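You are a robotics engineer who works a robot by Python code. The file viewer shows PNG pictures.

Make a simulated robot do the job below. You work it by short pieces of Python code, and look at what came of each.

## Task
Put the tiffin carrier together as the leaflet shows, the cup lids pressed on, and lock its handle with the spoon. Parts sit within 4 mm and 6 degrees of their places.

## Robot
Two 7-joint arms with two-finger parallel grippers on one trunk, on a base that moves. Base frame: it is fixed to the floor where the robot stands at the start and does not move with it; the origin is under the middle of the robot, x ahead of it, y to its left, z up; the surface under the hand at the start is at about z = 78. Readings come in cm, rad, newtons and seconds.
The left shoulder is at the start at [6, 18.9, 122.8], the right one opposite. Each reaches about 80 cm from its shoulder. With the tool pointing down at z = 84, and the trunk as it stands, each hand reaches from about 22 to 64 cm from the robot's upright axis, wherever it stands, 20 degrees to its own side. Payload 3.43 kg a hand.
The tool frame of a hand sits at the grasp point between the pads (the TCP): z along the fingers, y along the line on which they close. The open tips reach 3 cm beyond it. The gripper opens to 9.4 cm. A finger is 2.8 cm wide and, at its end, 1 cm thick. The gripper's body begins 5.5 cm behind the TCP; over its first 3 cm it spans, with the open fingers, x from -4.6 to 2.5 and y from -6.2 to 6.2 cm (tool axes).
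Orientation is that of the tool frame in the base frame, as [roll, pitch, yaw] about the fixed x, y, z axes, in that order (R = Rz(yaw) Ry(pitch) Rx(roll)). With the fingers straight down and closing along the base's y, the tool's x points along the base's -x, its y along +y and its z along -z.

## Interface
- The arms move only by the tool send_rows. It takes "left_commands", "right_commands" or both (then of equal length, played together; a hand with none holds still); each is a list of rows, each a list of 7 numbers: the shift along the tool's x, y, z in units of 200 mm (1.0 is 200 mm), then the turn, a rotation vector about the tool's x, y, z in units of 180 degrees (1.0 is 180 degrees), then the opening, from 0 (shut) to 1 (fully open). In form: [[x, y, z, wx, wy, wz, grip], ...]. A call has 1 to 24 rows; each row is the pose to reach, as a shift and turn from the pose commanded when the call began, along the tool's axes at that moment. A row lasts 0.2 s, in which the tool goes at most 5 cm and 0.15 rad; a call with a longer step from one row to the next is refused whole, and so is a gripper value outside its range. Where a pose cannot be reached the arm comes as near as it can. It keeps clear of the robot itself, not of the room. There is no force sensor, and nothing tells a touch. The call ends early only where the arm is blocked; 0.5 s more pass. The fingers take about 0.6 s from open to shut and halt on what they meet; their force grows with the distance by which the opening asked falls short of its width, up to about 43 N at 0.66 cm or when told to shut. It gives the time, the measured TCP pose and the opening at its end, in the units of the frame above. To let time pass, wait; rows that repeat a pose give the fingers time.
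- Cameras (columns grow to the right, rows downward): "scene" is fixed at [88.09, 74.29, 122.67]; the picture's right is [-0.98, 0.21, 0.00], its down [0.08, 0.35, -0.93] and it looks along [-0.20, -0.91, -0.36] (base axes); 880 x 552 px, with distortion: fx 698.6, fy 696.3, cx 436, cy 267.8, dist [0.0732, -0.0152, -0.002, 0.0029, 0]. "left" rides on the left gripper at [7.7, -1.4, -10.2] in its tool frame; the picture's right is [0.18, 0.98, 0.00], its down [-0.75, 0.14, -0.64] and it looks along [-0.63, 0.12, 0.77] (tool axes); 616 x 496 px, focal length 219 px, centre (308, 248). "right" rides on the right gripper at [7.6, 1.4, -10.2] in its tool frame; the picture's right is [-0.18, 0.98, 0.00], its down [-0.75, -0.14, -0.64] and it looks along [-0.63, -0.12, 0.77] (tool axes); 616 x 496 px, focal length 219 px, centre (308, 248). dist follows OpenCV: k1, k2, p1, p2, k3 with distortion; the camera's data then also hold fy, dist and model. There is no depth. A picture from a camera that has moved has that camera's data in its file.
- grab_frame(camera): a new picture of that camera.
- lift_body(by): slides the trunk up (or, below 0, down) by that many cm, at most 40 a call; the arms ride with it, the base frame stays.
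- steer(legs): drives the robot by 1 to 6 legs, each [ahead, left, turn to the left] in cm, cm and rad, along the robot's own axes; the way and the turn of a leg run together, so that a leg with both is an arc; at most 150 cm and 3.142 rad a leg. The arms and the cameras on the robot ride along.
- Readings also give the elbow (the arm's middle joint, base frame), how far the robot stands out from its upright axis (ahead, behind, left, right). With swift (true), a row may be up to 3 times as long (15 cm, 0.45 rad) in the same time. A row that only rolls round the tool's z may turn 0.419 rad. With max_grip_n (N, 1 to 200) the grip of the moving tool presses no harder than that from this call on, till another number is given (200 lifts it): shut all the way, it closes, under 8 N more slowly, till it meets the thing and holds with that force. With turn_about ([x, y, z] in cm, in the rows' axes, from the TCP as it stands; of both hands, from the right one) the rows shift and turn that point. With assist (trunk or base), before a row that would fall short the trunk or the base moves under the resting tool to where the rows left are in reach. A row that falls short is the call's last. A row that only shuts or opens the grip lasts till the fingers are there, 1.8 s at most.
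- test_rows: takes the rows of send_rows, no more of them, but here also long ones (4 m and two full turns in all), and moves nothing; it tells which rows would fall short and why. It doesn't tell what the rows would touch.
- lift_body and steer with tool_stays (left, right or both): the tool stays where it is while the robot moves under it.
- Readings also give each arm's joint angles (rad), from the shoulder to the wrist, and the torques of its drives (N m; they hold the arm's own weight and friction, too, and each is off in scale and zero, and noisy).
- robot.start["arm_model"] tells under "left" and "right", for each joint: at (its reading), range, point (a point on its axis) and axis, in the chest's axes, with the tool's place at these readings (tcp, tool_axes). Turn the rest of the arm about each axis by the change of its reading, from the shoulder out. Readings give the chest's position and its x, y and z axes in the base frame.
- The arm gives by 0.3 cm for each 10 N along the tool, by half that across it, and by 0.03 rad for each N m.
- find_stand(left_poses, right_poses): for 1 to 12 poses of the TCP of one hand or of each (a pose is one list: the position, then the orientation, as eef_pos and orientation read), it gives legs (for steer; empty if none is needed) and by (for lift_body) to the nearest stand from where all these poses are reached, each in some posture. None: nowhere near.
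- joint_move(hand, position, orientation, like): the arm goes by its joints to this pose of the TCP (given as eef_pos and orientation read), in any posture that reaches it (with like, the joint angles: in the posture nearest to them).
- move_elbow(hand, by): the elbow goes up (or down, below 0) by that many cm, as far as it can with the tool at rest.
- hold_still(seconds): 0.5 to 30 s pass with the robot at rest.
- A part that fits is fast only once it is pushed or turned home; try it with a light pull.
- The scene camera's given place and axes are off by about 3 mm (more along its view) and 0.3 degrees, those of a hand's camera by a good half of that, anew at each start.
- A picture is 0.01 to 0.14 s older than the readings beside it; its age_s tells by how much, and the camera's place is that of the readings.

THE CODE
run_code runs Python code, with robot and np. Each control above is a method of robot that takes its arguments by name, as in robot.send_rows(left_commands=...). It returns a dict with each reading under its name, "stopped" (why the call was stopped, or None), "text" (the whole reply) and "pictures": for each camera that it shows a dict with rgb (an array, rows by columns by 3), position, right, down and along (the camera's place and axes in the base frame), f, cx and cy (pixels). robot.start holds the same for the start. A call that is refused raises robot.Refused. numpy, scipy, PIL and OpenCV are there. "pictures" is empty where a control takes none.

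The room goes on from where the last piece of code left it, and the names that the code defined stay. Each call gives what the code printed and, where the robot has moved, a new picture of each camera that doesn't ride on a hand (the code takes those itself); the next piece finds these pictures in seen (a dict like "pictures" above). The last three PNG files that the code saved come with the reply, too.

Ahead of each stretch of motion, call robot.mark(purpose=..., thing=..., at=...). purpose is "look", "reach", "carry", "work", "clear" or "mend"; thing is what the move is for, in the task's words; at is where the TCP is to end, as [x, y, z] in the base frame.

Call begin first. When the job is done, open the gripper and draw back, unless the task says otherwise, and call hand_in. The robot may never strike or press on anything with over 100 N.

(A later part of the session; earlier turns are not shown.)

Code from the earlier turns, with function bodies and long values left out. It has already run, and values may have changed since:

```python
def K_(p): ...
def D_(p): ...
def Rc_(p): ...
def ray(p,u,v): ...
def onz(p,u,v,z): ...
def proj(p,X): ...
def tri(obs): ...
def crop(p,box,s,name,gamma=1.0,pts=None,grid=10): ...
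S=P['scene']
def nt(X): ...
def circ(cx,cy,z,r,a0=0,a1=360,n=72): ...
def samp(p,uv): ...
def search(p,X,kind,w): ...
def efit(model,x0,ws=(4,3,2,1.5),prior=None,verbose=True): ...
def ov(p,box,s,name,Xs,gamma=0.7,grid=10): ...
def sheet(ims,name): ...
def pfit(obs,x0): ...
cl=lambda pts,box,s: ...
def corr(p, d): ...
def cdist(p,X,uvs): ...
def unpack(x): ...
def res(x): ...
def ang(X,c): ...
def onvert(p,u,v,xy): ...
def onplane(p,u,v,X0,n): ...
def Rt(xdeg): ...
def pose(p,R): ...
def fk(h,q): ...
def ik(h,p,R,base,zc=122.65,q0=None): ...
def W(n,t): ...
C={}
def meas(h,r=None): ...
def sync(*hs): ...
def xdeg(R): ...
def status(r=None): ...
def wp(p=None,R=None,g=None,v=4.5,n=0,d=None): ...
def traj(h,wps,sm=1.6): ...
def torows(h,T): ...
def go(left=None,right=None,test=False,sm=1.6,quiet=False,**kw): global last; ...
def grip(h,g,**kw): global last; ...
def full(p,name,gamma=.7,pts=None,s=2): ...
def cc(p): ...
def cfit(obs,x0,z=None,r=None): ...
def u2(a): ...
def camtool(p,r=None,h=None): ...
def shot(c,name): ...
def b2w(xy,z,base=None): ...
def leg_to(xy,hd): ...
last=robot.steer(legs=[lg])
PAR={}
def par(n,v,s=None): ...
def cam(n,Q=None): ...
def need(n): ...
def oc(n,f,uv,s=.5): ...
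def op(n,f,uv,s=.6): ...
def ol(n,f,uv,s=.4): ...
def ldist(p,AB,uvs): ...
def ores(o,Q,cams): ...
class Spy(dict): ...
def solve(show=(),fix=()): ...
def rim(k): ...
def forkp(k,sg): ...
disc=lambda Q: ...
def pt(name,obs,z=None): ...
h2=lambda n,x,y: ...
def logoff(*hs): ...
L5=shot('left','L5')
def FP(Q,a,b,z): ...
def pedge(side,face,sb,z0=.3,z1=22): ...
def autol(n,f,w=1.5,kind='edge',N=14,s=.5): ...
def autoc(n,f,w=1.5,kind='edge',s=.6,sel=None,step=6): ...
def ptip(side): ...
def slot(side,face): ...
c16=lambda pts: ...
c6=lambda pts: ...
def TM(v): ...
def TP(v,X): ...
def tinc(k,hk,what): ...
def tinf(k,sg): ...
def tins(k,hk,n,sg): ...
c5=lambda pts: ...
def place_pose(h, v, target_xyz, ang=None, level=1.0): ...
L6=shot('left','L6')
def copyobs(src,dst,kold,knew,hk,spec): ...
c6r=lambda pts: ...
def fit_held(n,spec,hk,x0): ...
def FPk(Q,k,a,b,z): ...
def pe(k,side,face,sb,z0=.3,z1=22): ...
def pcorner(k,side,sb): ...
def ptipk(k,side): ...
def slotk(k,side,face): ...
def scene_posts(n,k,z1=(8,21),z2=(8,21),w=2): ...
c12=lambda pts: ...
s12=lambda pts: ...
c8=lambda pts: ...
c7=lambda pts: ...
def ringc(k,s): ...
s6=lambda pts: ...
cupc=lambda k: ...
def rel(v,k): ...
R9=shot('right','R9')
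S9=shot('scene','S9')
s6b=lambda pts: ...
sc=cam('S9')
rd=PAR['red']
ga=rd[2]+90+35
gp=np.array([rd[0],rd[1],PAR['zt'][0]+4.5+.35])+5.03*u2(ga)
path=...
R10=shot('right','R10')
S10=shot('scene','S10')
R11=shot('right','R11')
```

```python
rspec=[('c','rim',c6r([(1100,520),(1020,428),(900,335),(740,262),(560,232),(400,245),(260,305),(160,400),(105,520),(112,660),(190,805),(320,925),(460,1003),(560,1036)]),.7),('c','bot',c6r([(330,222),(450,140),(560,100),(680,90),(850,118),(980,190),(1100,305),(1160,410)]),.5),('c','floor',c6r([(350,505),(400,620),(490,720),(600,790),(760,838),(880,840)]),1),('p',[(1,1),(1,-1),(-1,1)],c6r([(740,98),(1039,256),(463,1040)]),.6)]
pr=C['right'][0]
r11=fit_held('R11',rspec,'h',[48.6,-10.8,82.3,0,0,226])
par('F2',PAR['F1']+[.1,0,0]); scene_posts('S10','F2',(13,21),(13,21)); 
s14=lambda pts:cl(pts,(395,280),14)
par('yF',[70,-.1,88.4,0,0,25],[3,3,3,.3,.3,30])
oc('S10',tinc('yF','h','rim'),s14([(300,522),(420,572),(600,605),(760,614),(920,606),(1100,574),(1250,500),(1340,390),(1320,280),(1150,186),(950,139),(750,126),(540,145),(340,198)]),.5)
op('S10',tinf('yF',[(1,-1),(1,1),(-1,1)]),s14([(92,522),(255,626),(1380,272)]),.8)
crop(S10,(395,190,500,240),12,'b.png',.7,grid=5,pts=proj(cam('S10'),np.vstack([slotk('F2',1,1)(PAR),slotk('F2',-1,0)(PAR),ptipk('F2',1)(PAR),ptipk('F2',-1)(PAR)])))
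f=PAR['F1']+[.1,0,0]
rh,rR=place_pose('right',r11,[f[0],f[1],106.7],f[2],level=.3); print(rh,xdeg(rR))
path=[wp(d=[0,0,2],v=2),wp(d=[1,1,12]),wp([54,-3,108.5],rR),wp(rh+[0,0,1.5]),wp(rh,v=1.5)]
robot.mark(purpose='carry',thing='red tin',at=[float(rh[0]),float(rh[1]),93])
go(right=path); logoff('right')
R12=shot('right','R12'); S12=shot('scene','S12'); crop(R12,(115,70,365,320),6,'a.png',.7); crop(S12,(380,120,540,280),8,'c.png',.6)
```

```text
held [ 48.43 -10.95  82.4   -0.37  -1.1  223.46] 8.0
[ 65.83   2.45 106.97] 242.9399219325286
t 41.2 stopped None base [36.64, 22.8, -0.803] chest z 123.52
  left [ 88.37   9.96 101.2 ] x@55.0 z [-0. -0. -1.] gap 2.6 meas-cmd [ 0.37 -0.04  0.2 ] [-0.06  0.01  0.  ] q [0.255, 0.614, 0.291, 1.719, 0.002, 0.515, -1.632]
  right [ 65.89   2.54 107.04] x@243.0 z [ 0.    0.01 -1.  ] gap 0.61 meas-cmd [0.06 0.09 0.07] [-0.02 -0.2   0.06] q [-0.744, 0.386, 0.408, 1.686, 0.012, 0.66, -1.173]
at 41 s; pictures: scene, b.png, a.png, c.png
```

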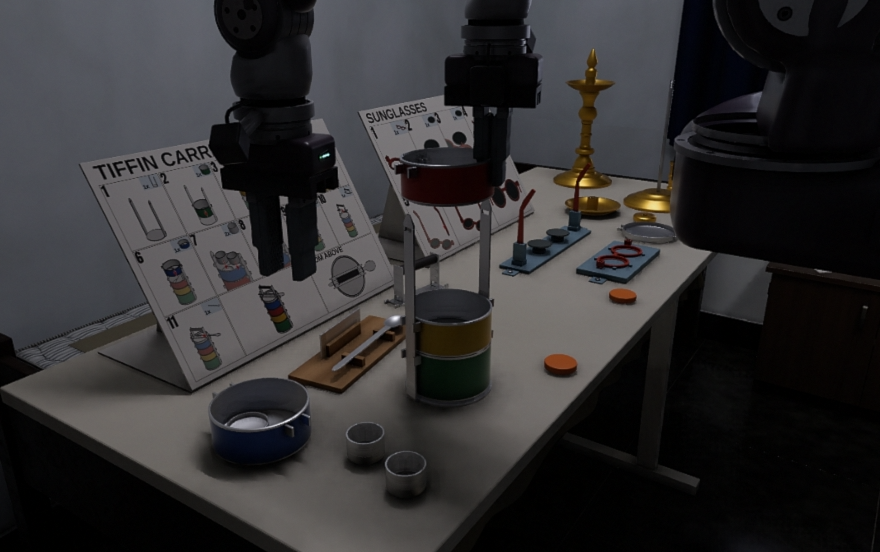

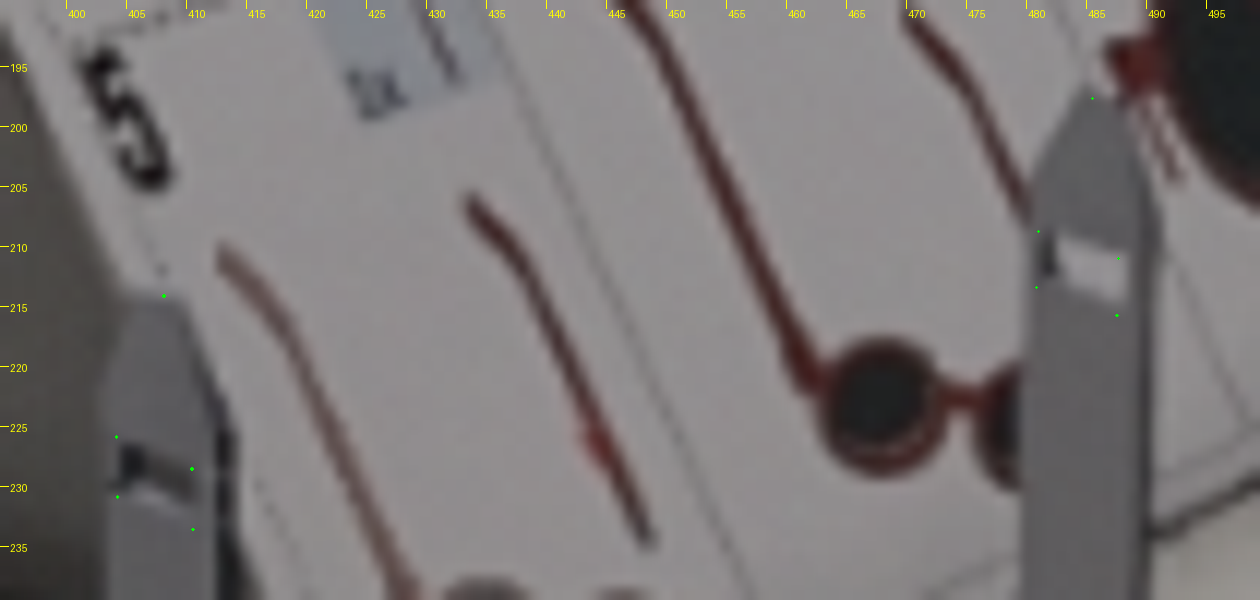

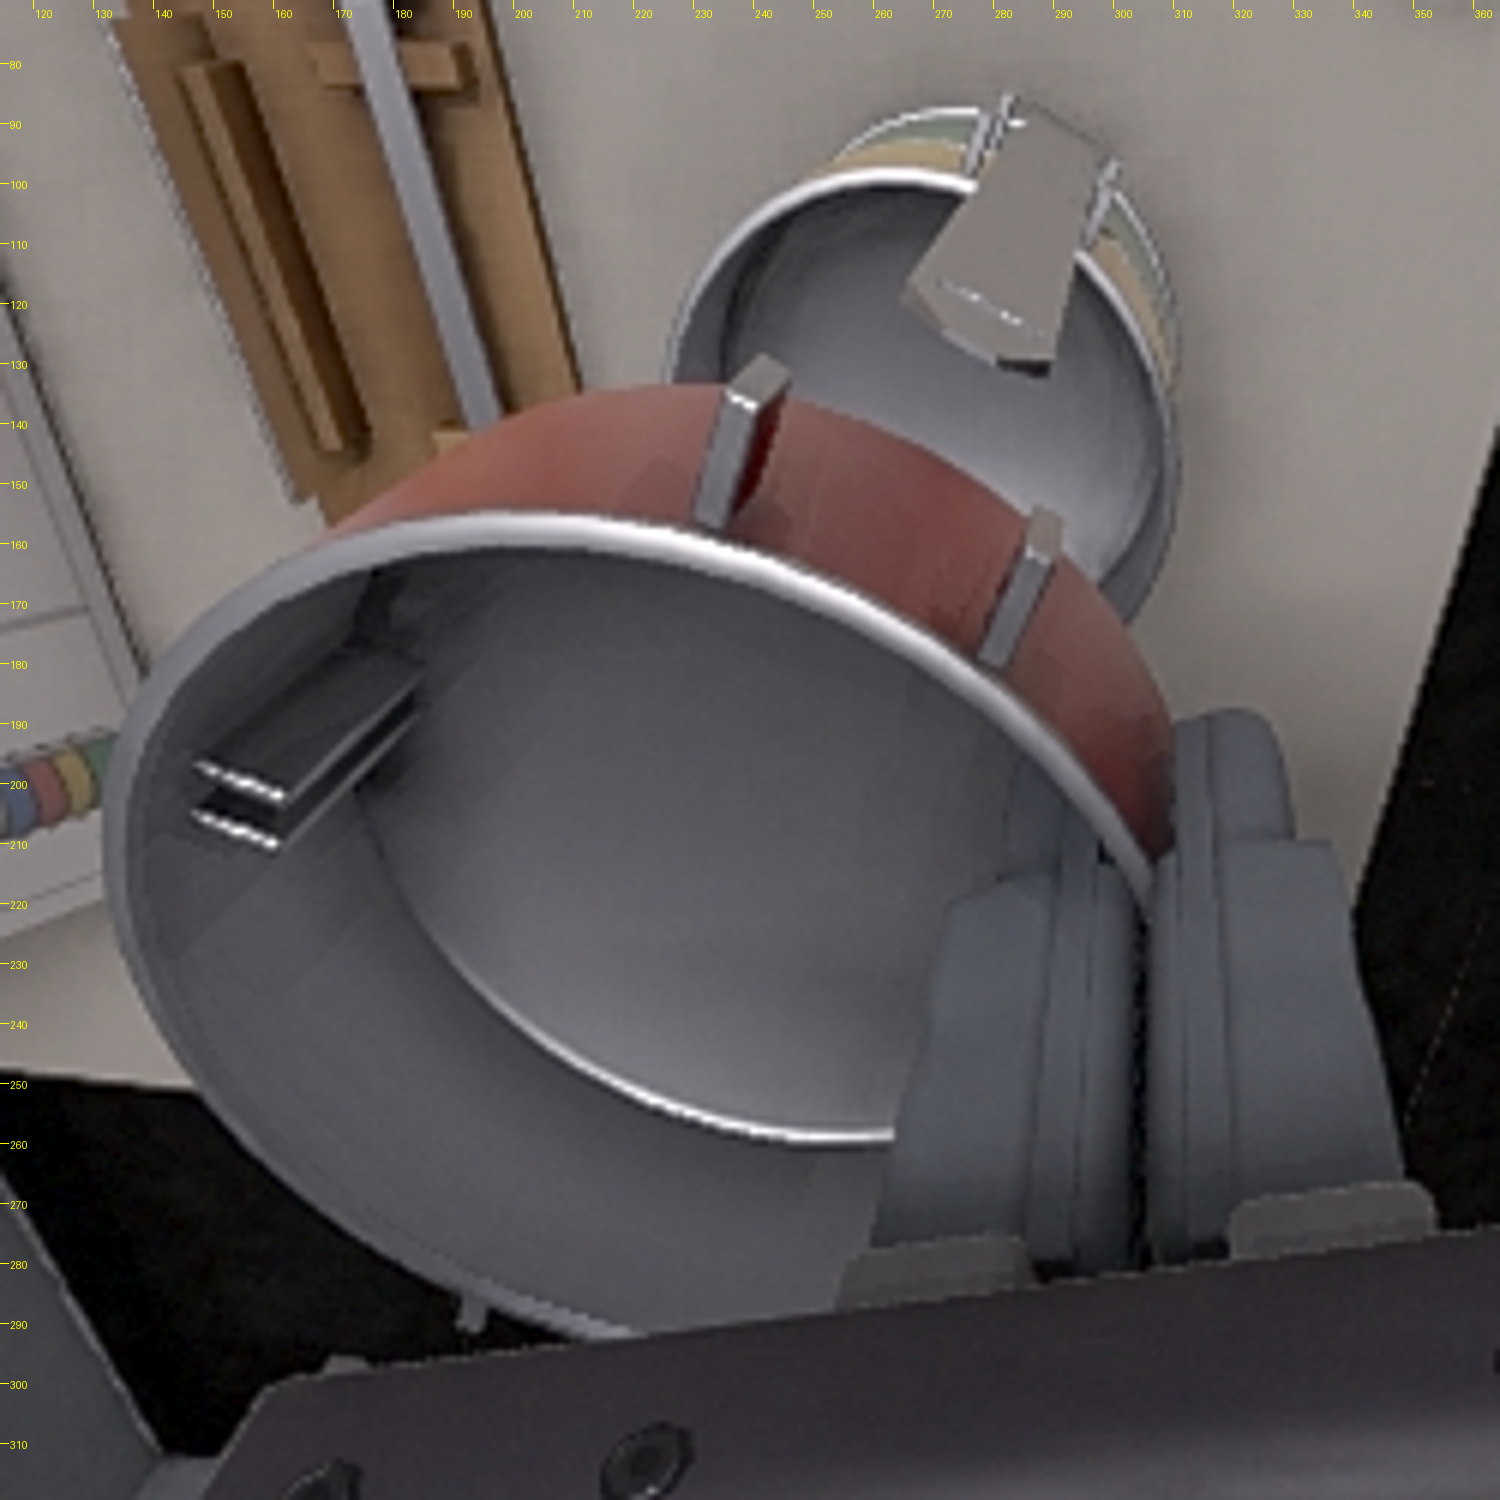

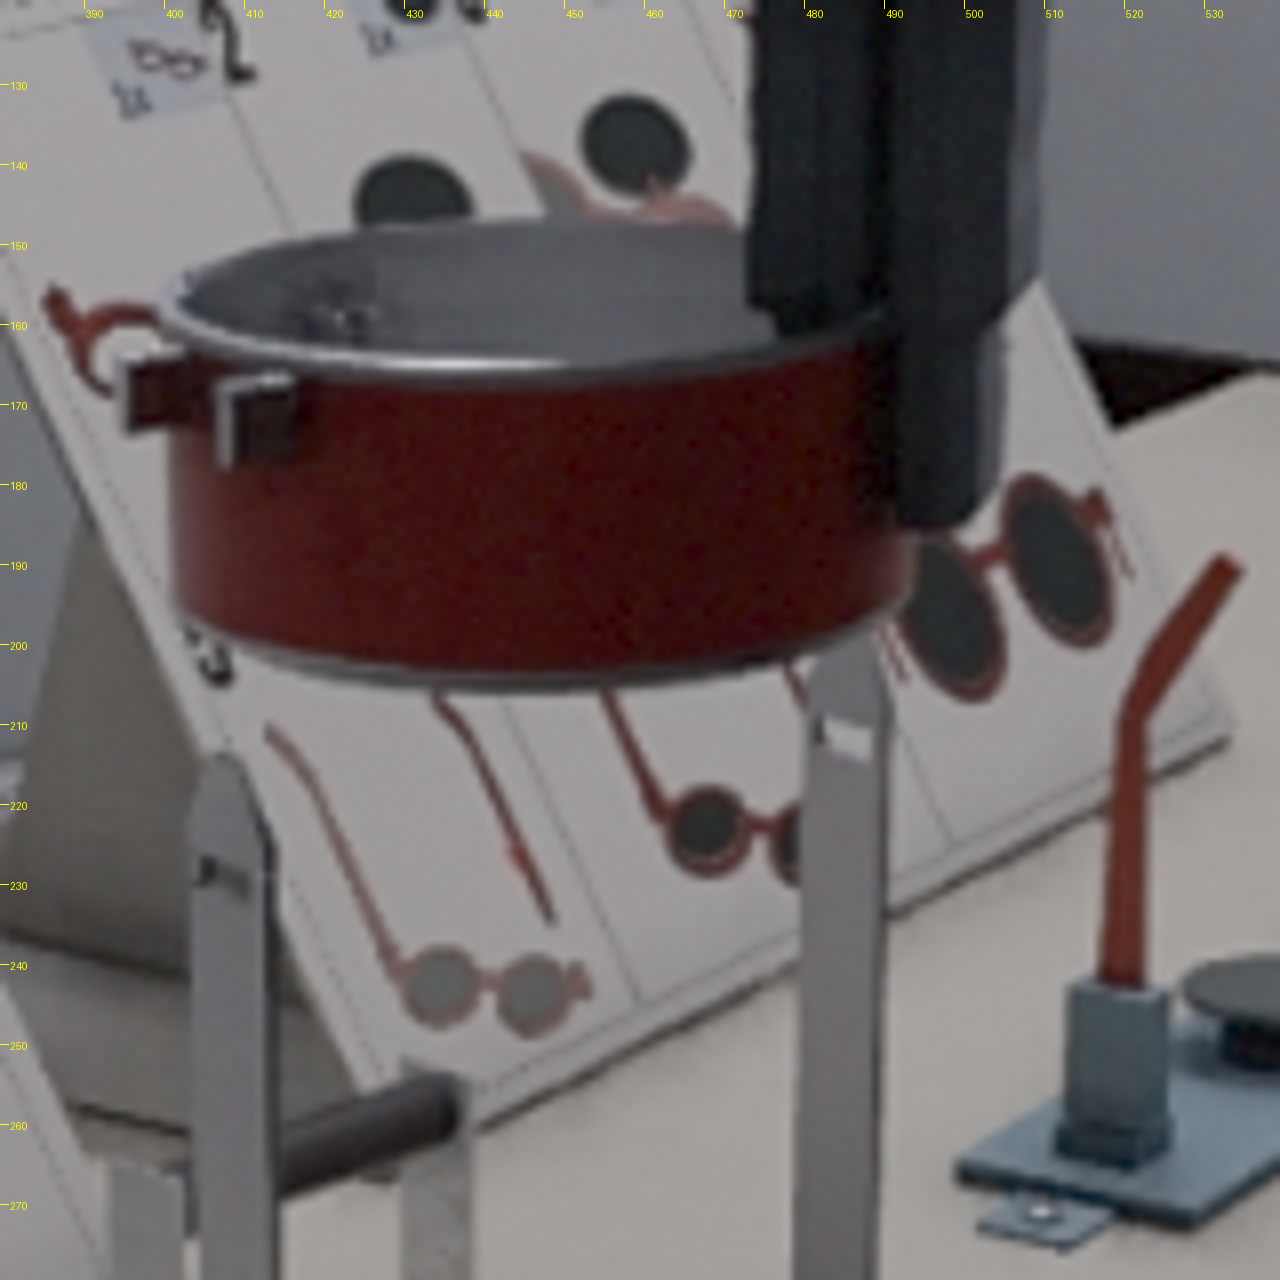

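```python
c6b=lambda pts:cl(pts,(115,70),6)
rspec=[('c','rim',c6b([(1100,815),(1020,722),(900,630),(740,558),(570,527),(410,538),(270,600),(172,690),(118,810),(125,950),(200,1095),(330,1215),(470,1297),(590,1332)]),.7),('c','bot',c6b([(345,522),(450,442),(560,398),(680,383),(850,412),(980,482),(1100,598),(1165,715)]),.5),('c','floor',c6b([(360,795),(410,910),(500,1015),(610,1085),(760,1130),(880,1135)]),1),('p',[(1,1),(1,-1),(-1,1)],c6b([(743,398),(1039,555),(471,1331)]),.6)]
par('r12',[70,-.1,106.6,0,0,205]); copyobs(0,'R12',0,'r12','h',rspec)
c8=lambda pts:cl(pts,(380,120),8)
oc('S12',tinc('r12','h','rim'),c8([(168,310),(230,340),(340,361),(480,368),(620,364),(760,347),(860,322),(230,264),(340,233),(500,219),(620,218),(730,228)]))
oc('S12',tinc('r12','h','bot'),c8([(200,622),(280,650),(400,671),(540,677),(680,668),(800,640),(880,610)]))
ol('S12',tins('r12','h','S12',-1),c8([(166,460),(169,570)]));ol('S12',tins('r12','h','S12',1),c8([(913,555)]))
op('S12',tinf('r12',[(-1,1),(-1,-1)]),c8([(121,362),(225,390)]),.7)
op('S10',slotk('F2',1,1),[(404.4,226.1),(410.7,228.5),(410.7,233.2),(404.4,231.0)],.6)
op('S10',slotk('F2',-1,0),[(481.2,208.6),(488.3,210.6),(488.3,215.4),(481.2,213.4)],.6)
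oc('R12',tinc('yF','h','rim'),c6b([(673,365),(700,280),(760,212),(830,181),(900,176),(965,184),(1085,260),(1140,335),(1172,430),(1170,540),(1140,610)]),.6)
ol('R12',pe('F2',-1,1,-1),c6b([(912,275),(960,205)]),.6); ol('R12',pe('F2',-1,1,1),c6b([(1057,345),(1075,265)]),.6)
op('R12',lambda Q:[FPk(Q,'F2',-Q['post'][0],s*Q['post'][5],Q['post'][3]) for s in(-1,1)],c6b([(940,338),(998,367)]),1.2)
solve(show=['dscene','dright','F1','F2','post','yF','r12']); print(rel(PAR['yF'],'F2'));print(rel(PAR['r12'],'F2'))
X=[TP(PAR['r12'],[[0,0,0]])]
ov(cam('R12'),(215,75,325,175),12,'a.png',[np.array(pe('F2',-1,fa,sb)(PAR))[0]+np.linspace(0,1,30)[:,None]*[0,0,21.7] for fa in(0,1) for sb in(-1,1)]+[pcorner('F2',-1,s)(PAR) for s in(-1,1)]+[slotk('F2',-1,1)(PAR)],grid=5)
```

```text
dscene [-0.07 -0.07 -0.43  0.08 -0.2  -0.1 ] +- [0.12 0.13 0.16 0.04 0.07 0.05]
dright [-0.04  0.11  0.28 -0.07 -0.1  -0.05] +- [0.08 0.1  0.12 0.09 0.09 0.09]
F1 [69.97 -0.   24.58] +- [0.06 0.11 0.35]
F2 [70.06  0.01 23.97] +- [0.06 0.09 0.34]
post [ 5.46  0.26  0.85 23.2  22.1   0.44 21.43  0.61  0.29] +- [0.02 0.02 0.02 0.06 1.   0.03 0.05 0.03 0.02]
yF [69.98 -0.02 88.55  0.01  0.21 24.33] +- [0.07 0.1  0.14 0.21 0.26 0.84]
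r12 [ 70.36   0.15 106.75   0.58   0.52 204.7 ] +- [0.07 0.09 0.13 0.2  0.21 0.22]
  bad 98 R8 c [ 2.2 -0.3 -1.1 -0.8 -0.4  1.   1.2  0.2 -0.2  0.   0.2  0.2  2.6]
  bad 123 R12 c [-3.3 -0.1  0.5  0.3 -0.2  0.2  0.6  0.8]
along -0.09 across 0.00 z 88.55 tilt 0.0 0.2 ang 0.4
along 0.33 across 0.00 z 106.75 tilt 0.6 0.5 ang 0.7
at 41 s; pictures: a.png
```

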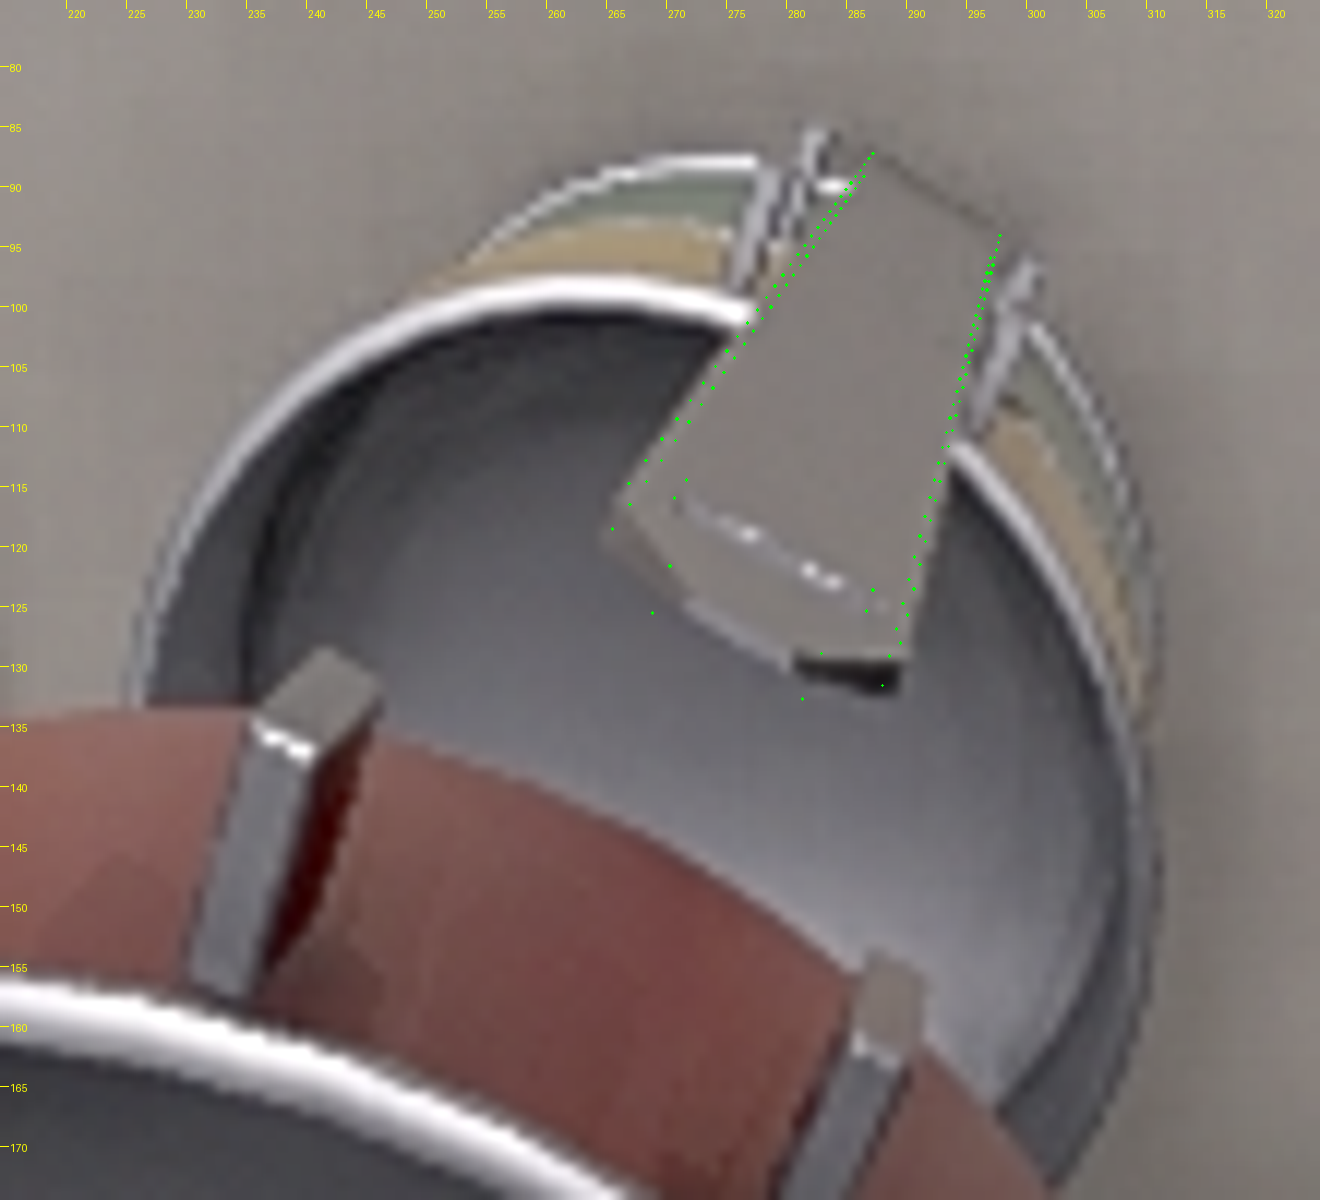

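```python
sc=cam('S10'); f=PAR['F2']; fr_=np.array([f[0],f[1]])+5.25*u2(76)[:2]
def prof(p,u,v0,v1):
    a=p['rgb'][v0:v1,u-3:u+4].astype(float).mean(1)
    return a
for v,row in zip(range(318,404),prof(S10,449,318,404)):
    if v<329 or 352<v<363 or v>396: print(v,row.round(0),onvert(sc,449,v,fr_)[2].round(2))
print('red on table'); c=np.array(PAR['red'][:2]); fr2=c+5.25*u2(65)[:2]; u=int(round(proj(sc,[[*fr2,80]])[0,0]))
for v,row in zip(range(312,350),prof(S,u,312,350)):
    if v<322 or v>339: print(v,row.round(0),onvert(sc,u,v,fr2)[2].round(2))
print('red held'); c=np.array(PAR['r12'][:2]); fr2=c+5.25*u2(76)[:2]
for v,row in zip(range(162,210),prof(S12,447,162,210)):
    if v<171 or v>200: print(v,row.round(0),onvert(sc,447,v,fr2)[2].round(2))
```

```text
318 [ 8.  8. 11.] 89.3
319 [13. 13. 16.] 89.18
320 [17. 17. 20.] 89.06
321 [11. 12. 14.] 88.93
322 [59. 59. 62.] 88.8
323 [175. 174. 177.] 88.68
324 [138. 137. 136.] 88.55
325 [71. 67. 59.] 88.43
326 [45. 36. 20.] 88.3
327 [46. 33. 10.] 88.18
328 [48. 35.  8.] 88.05
353 [47. 34.  8.] 84.86
354 [45. 33. 11.] 84.73
355 [52. 42. 27.] 84.6
356 [68. 62. 54.] 84.47
357 [36. 33. 29.] 84.34
358 [72. 71. 68.] 84.21
359 [67. 68. 64.] 84.07
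360 [27. 31. 25.] 83.94
361 [10. 20. 12.] 83.81
362 [10. 22. 13.] 83.68
397 [3. 8. 4.] 79.01
398 [3. 7. 3.] 78.88
399 [4. 7. 4.] 78.74
400 [15. 16. 14.] 78.6
401 [25. 25. 24.] 78.47
402 [22. 22. 24.] 78.33
403 [21. 21. 23.] 78.19
red on table
312 [29. 28. 30.] 83.0
313 [16. 15. 16.] 82.85
314 [21. 20. 22.] 82.7
315 [72. 70. 73.] 82.55
316 [164. 162. 164.] 82.4
317 [89. 85. 85.] 82.25
318 [53. 45. 45.] 82.1
319 [33. 21. 21.] 81.95
320 [26.  9.  9.] 81.8
321 [24.  6.  6.] 81.65
340 [20.  4.  3.] 78.77
341 [17.  3.  3.] 78.61
342 [15.  3.  2.] 78.46
343 [22. 14. 13.] 78.31
344 [26. 22. 22.] 78.15
345 [11.  9.  9.] 78.0
346 [10.  9.  9.] 77.85
347 [14. 13. 12.] 77.69
348 [19. 19. 17.] 77.54
349 [27. 25. 24.] 77.38
red held
162 [44. 45. 50.] 107.2
163 [42. 44. 48.] 107.09
164 [52. 53. 58.] 106.99
165 [104. 105. 109.] 106.88
166 [38. 36. 39.] 106.78
167 [24. 19. 20.] 106.67
168 [22. 11. 11.] 106.57
169 [20.  4.  4.] 106.46
170 [22.  3.  2.] 106.36
201 [22.  3.  2.] 103.04
202 [21.  3.  3.] 102.93
203 [19.  5.  5.] 102.82
204 [26. 19. 19.] 102.71
205 [19. 16. 17.] 102.6
206 [38. 36. 38.] 102.49
207 [114. 111. 113.] 102.38
208 [118. 114. 116.] 102.27
209 [115. 111. 113.] 102.16
at 41 s; pictures: none, as the robot has not moved
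```

```python
f=PAR['F2']; yF=PAR['yF']
p1,Rr=place_pose('right',PAR['r12'],[f[0],f[1],106.3],f[2]+.2,level=.8); p2,_=place_pose('right',PAR['r12'],[.3*f[0]+.7*yF[0],.3*f[1]+.7*yF[1],92.8],f[2]+.2,level=.8)
print(p1-C['right'][0],p2)
go(right=[wp(p1,Rr,n=2),wp(d=[0,0,-1.8],v=.9),wp(d=[0,0,-4.5],v=1.4),wp(p2+[0,0,1.4],v=1.8),wp(p2,v=.7)],sm=1.4); logoff('right')
R13=shot('right','R13'); S13=shot('scene','S13'); crop(R13,(115,70,365,320),5,'a.png',.7); crop(S13,(380,200,540,420),6,'b.png',.6)
```

```text
[-0.28 -0.09 -0.5 ] [65.5   2.33 92.98]
t 44.3 stopped None base [36.64, 22.8, -0.803] chest z 123.54
  left [ 88.27   9.91 101.13] x@55.0 z [-0. -0. -1.] gap 2.6 meas-cmd [ 0.27 -0.09  0.13] [-0.06  0.01  0.  ] q [0.257, 0.614, 0.291, 1.719, 0.002, 0.515, -1.632]
  right [65.59  2.45 93.12] x@242.5 z [ 0.01 -0.   -1.  ] gap 0.61 meas-cmd [0.09 0.12 0.14] [-0.23 -0.1   0.08] q [-0.749, 0.681, 0.548, 1.562, -0.014, 0.342, -1.136]
at 44 s; pictures: scene, a.png, b.png
```

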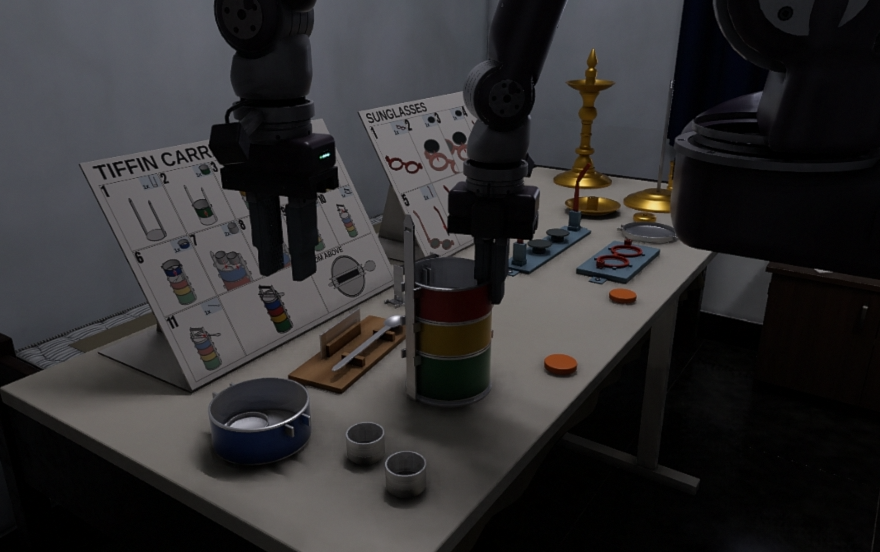

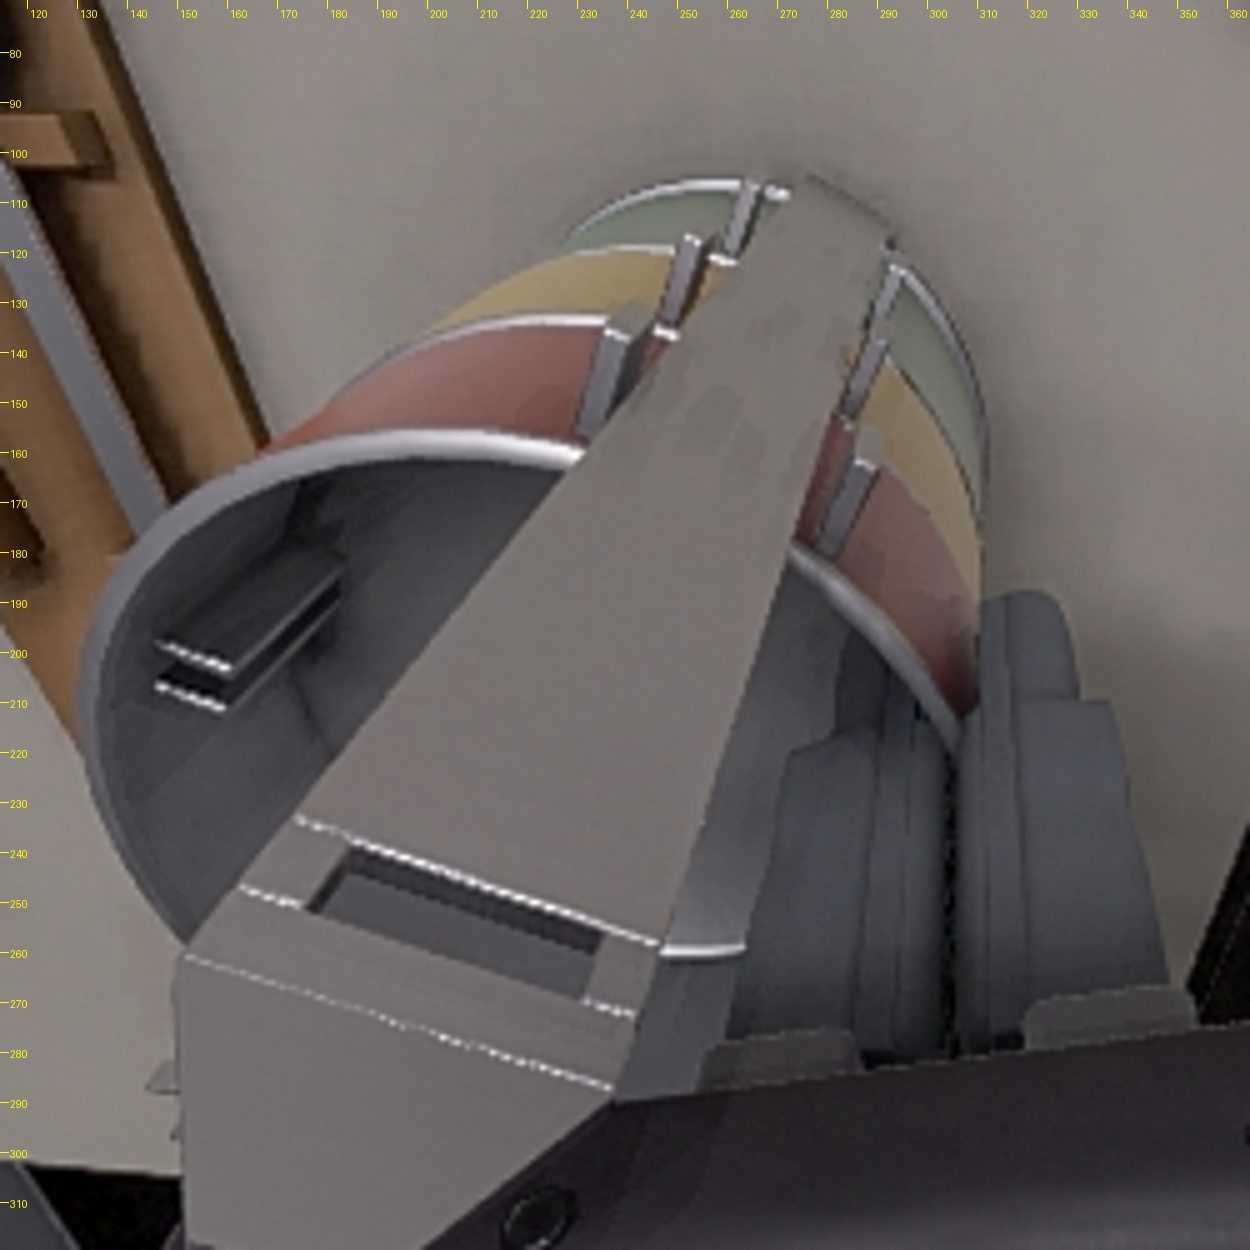

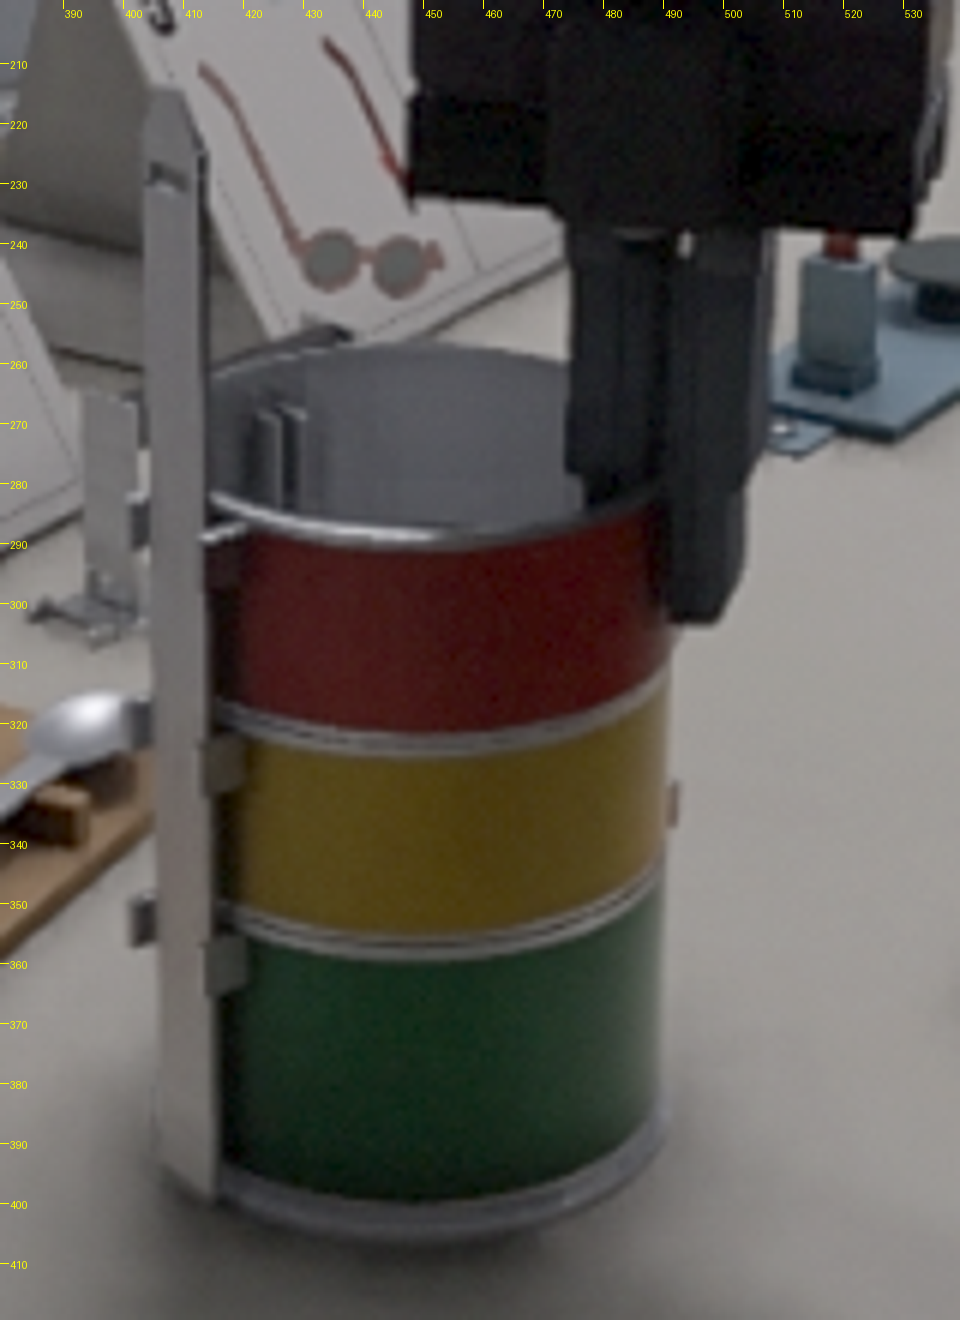

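```python
crop(S,(305,298,410,378),14,'a.png',.6,grid=5)
i1=crop(L6,(405,20,505,215),7,'t.png',1); i2=crop(R12,(105,0,220,170),8,'t.png',.6); sheet([i1,i2],'b.png')
i1=crop(L5,(395,15,475,160),9,'t.png',1); i2=crop(R9,(30,130,200,305),5,'t.png',.6); sheet([i1,i2],'c.png')
import os; os.remove('t.png')
```

```text
at 44 s; pictures: a.png, b.png, c.png
```

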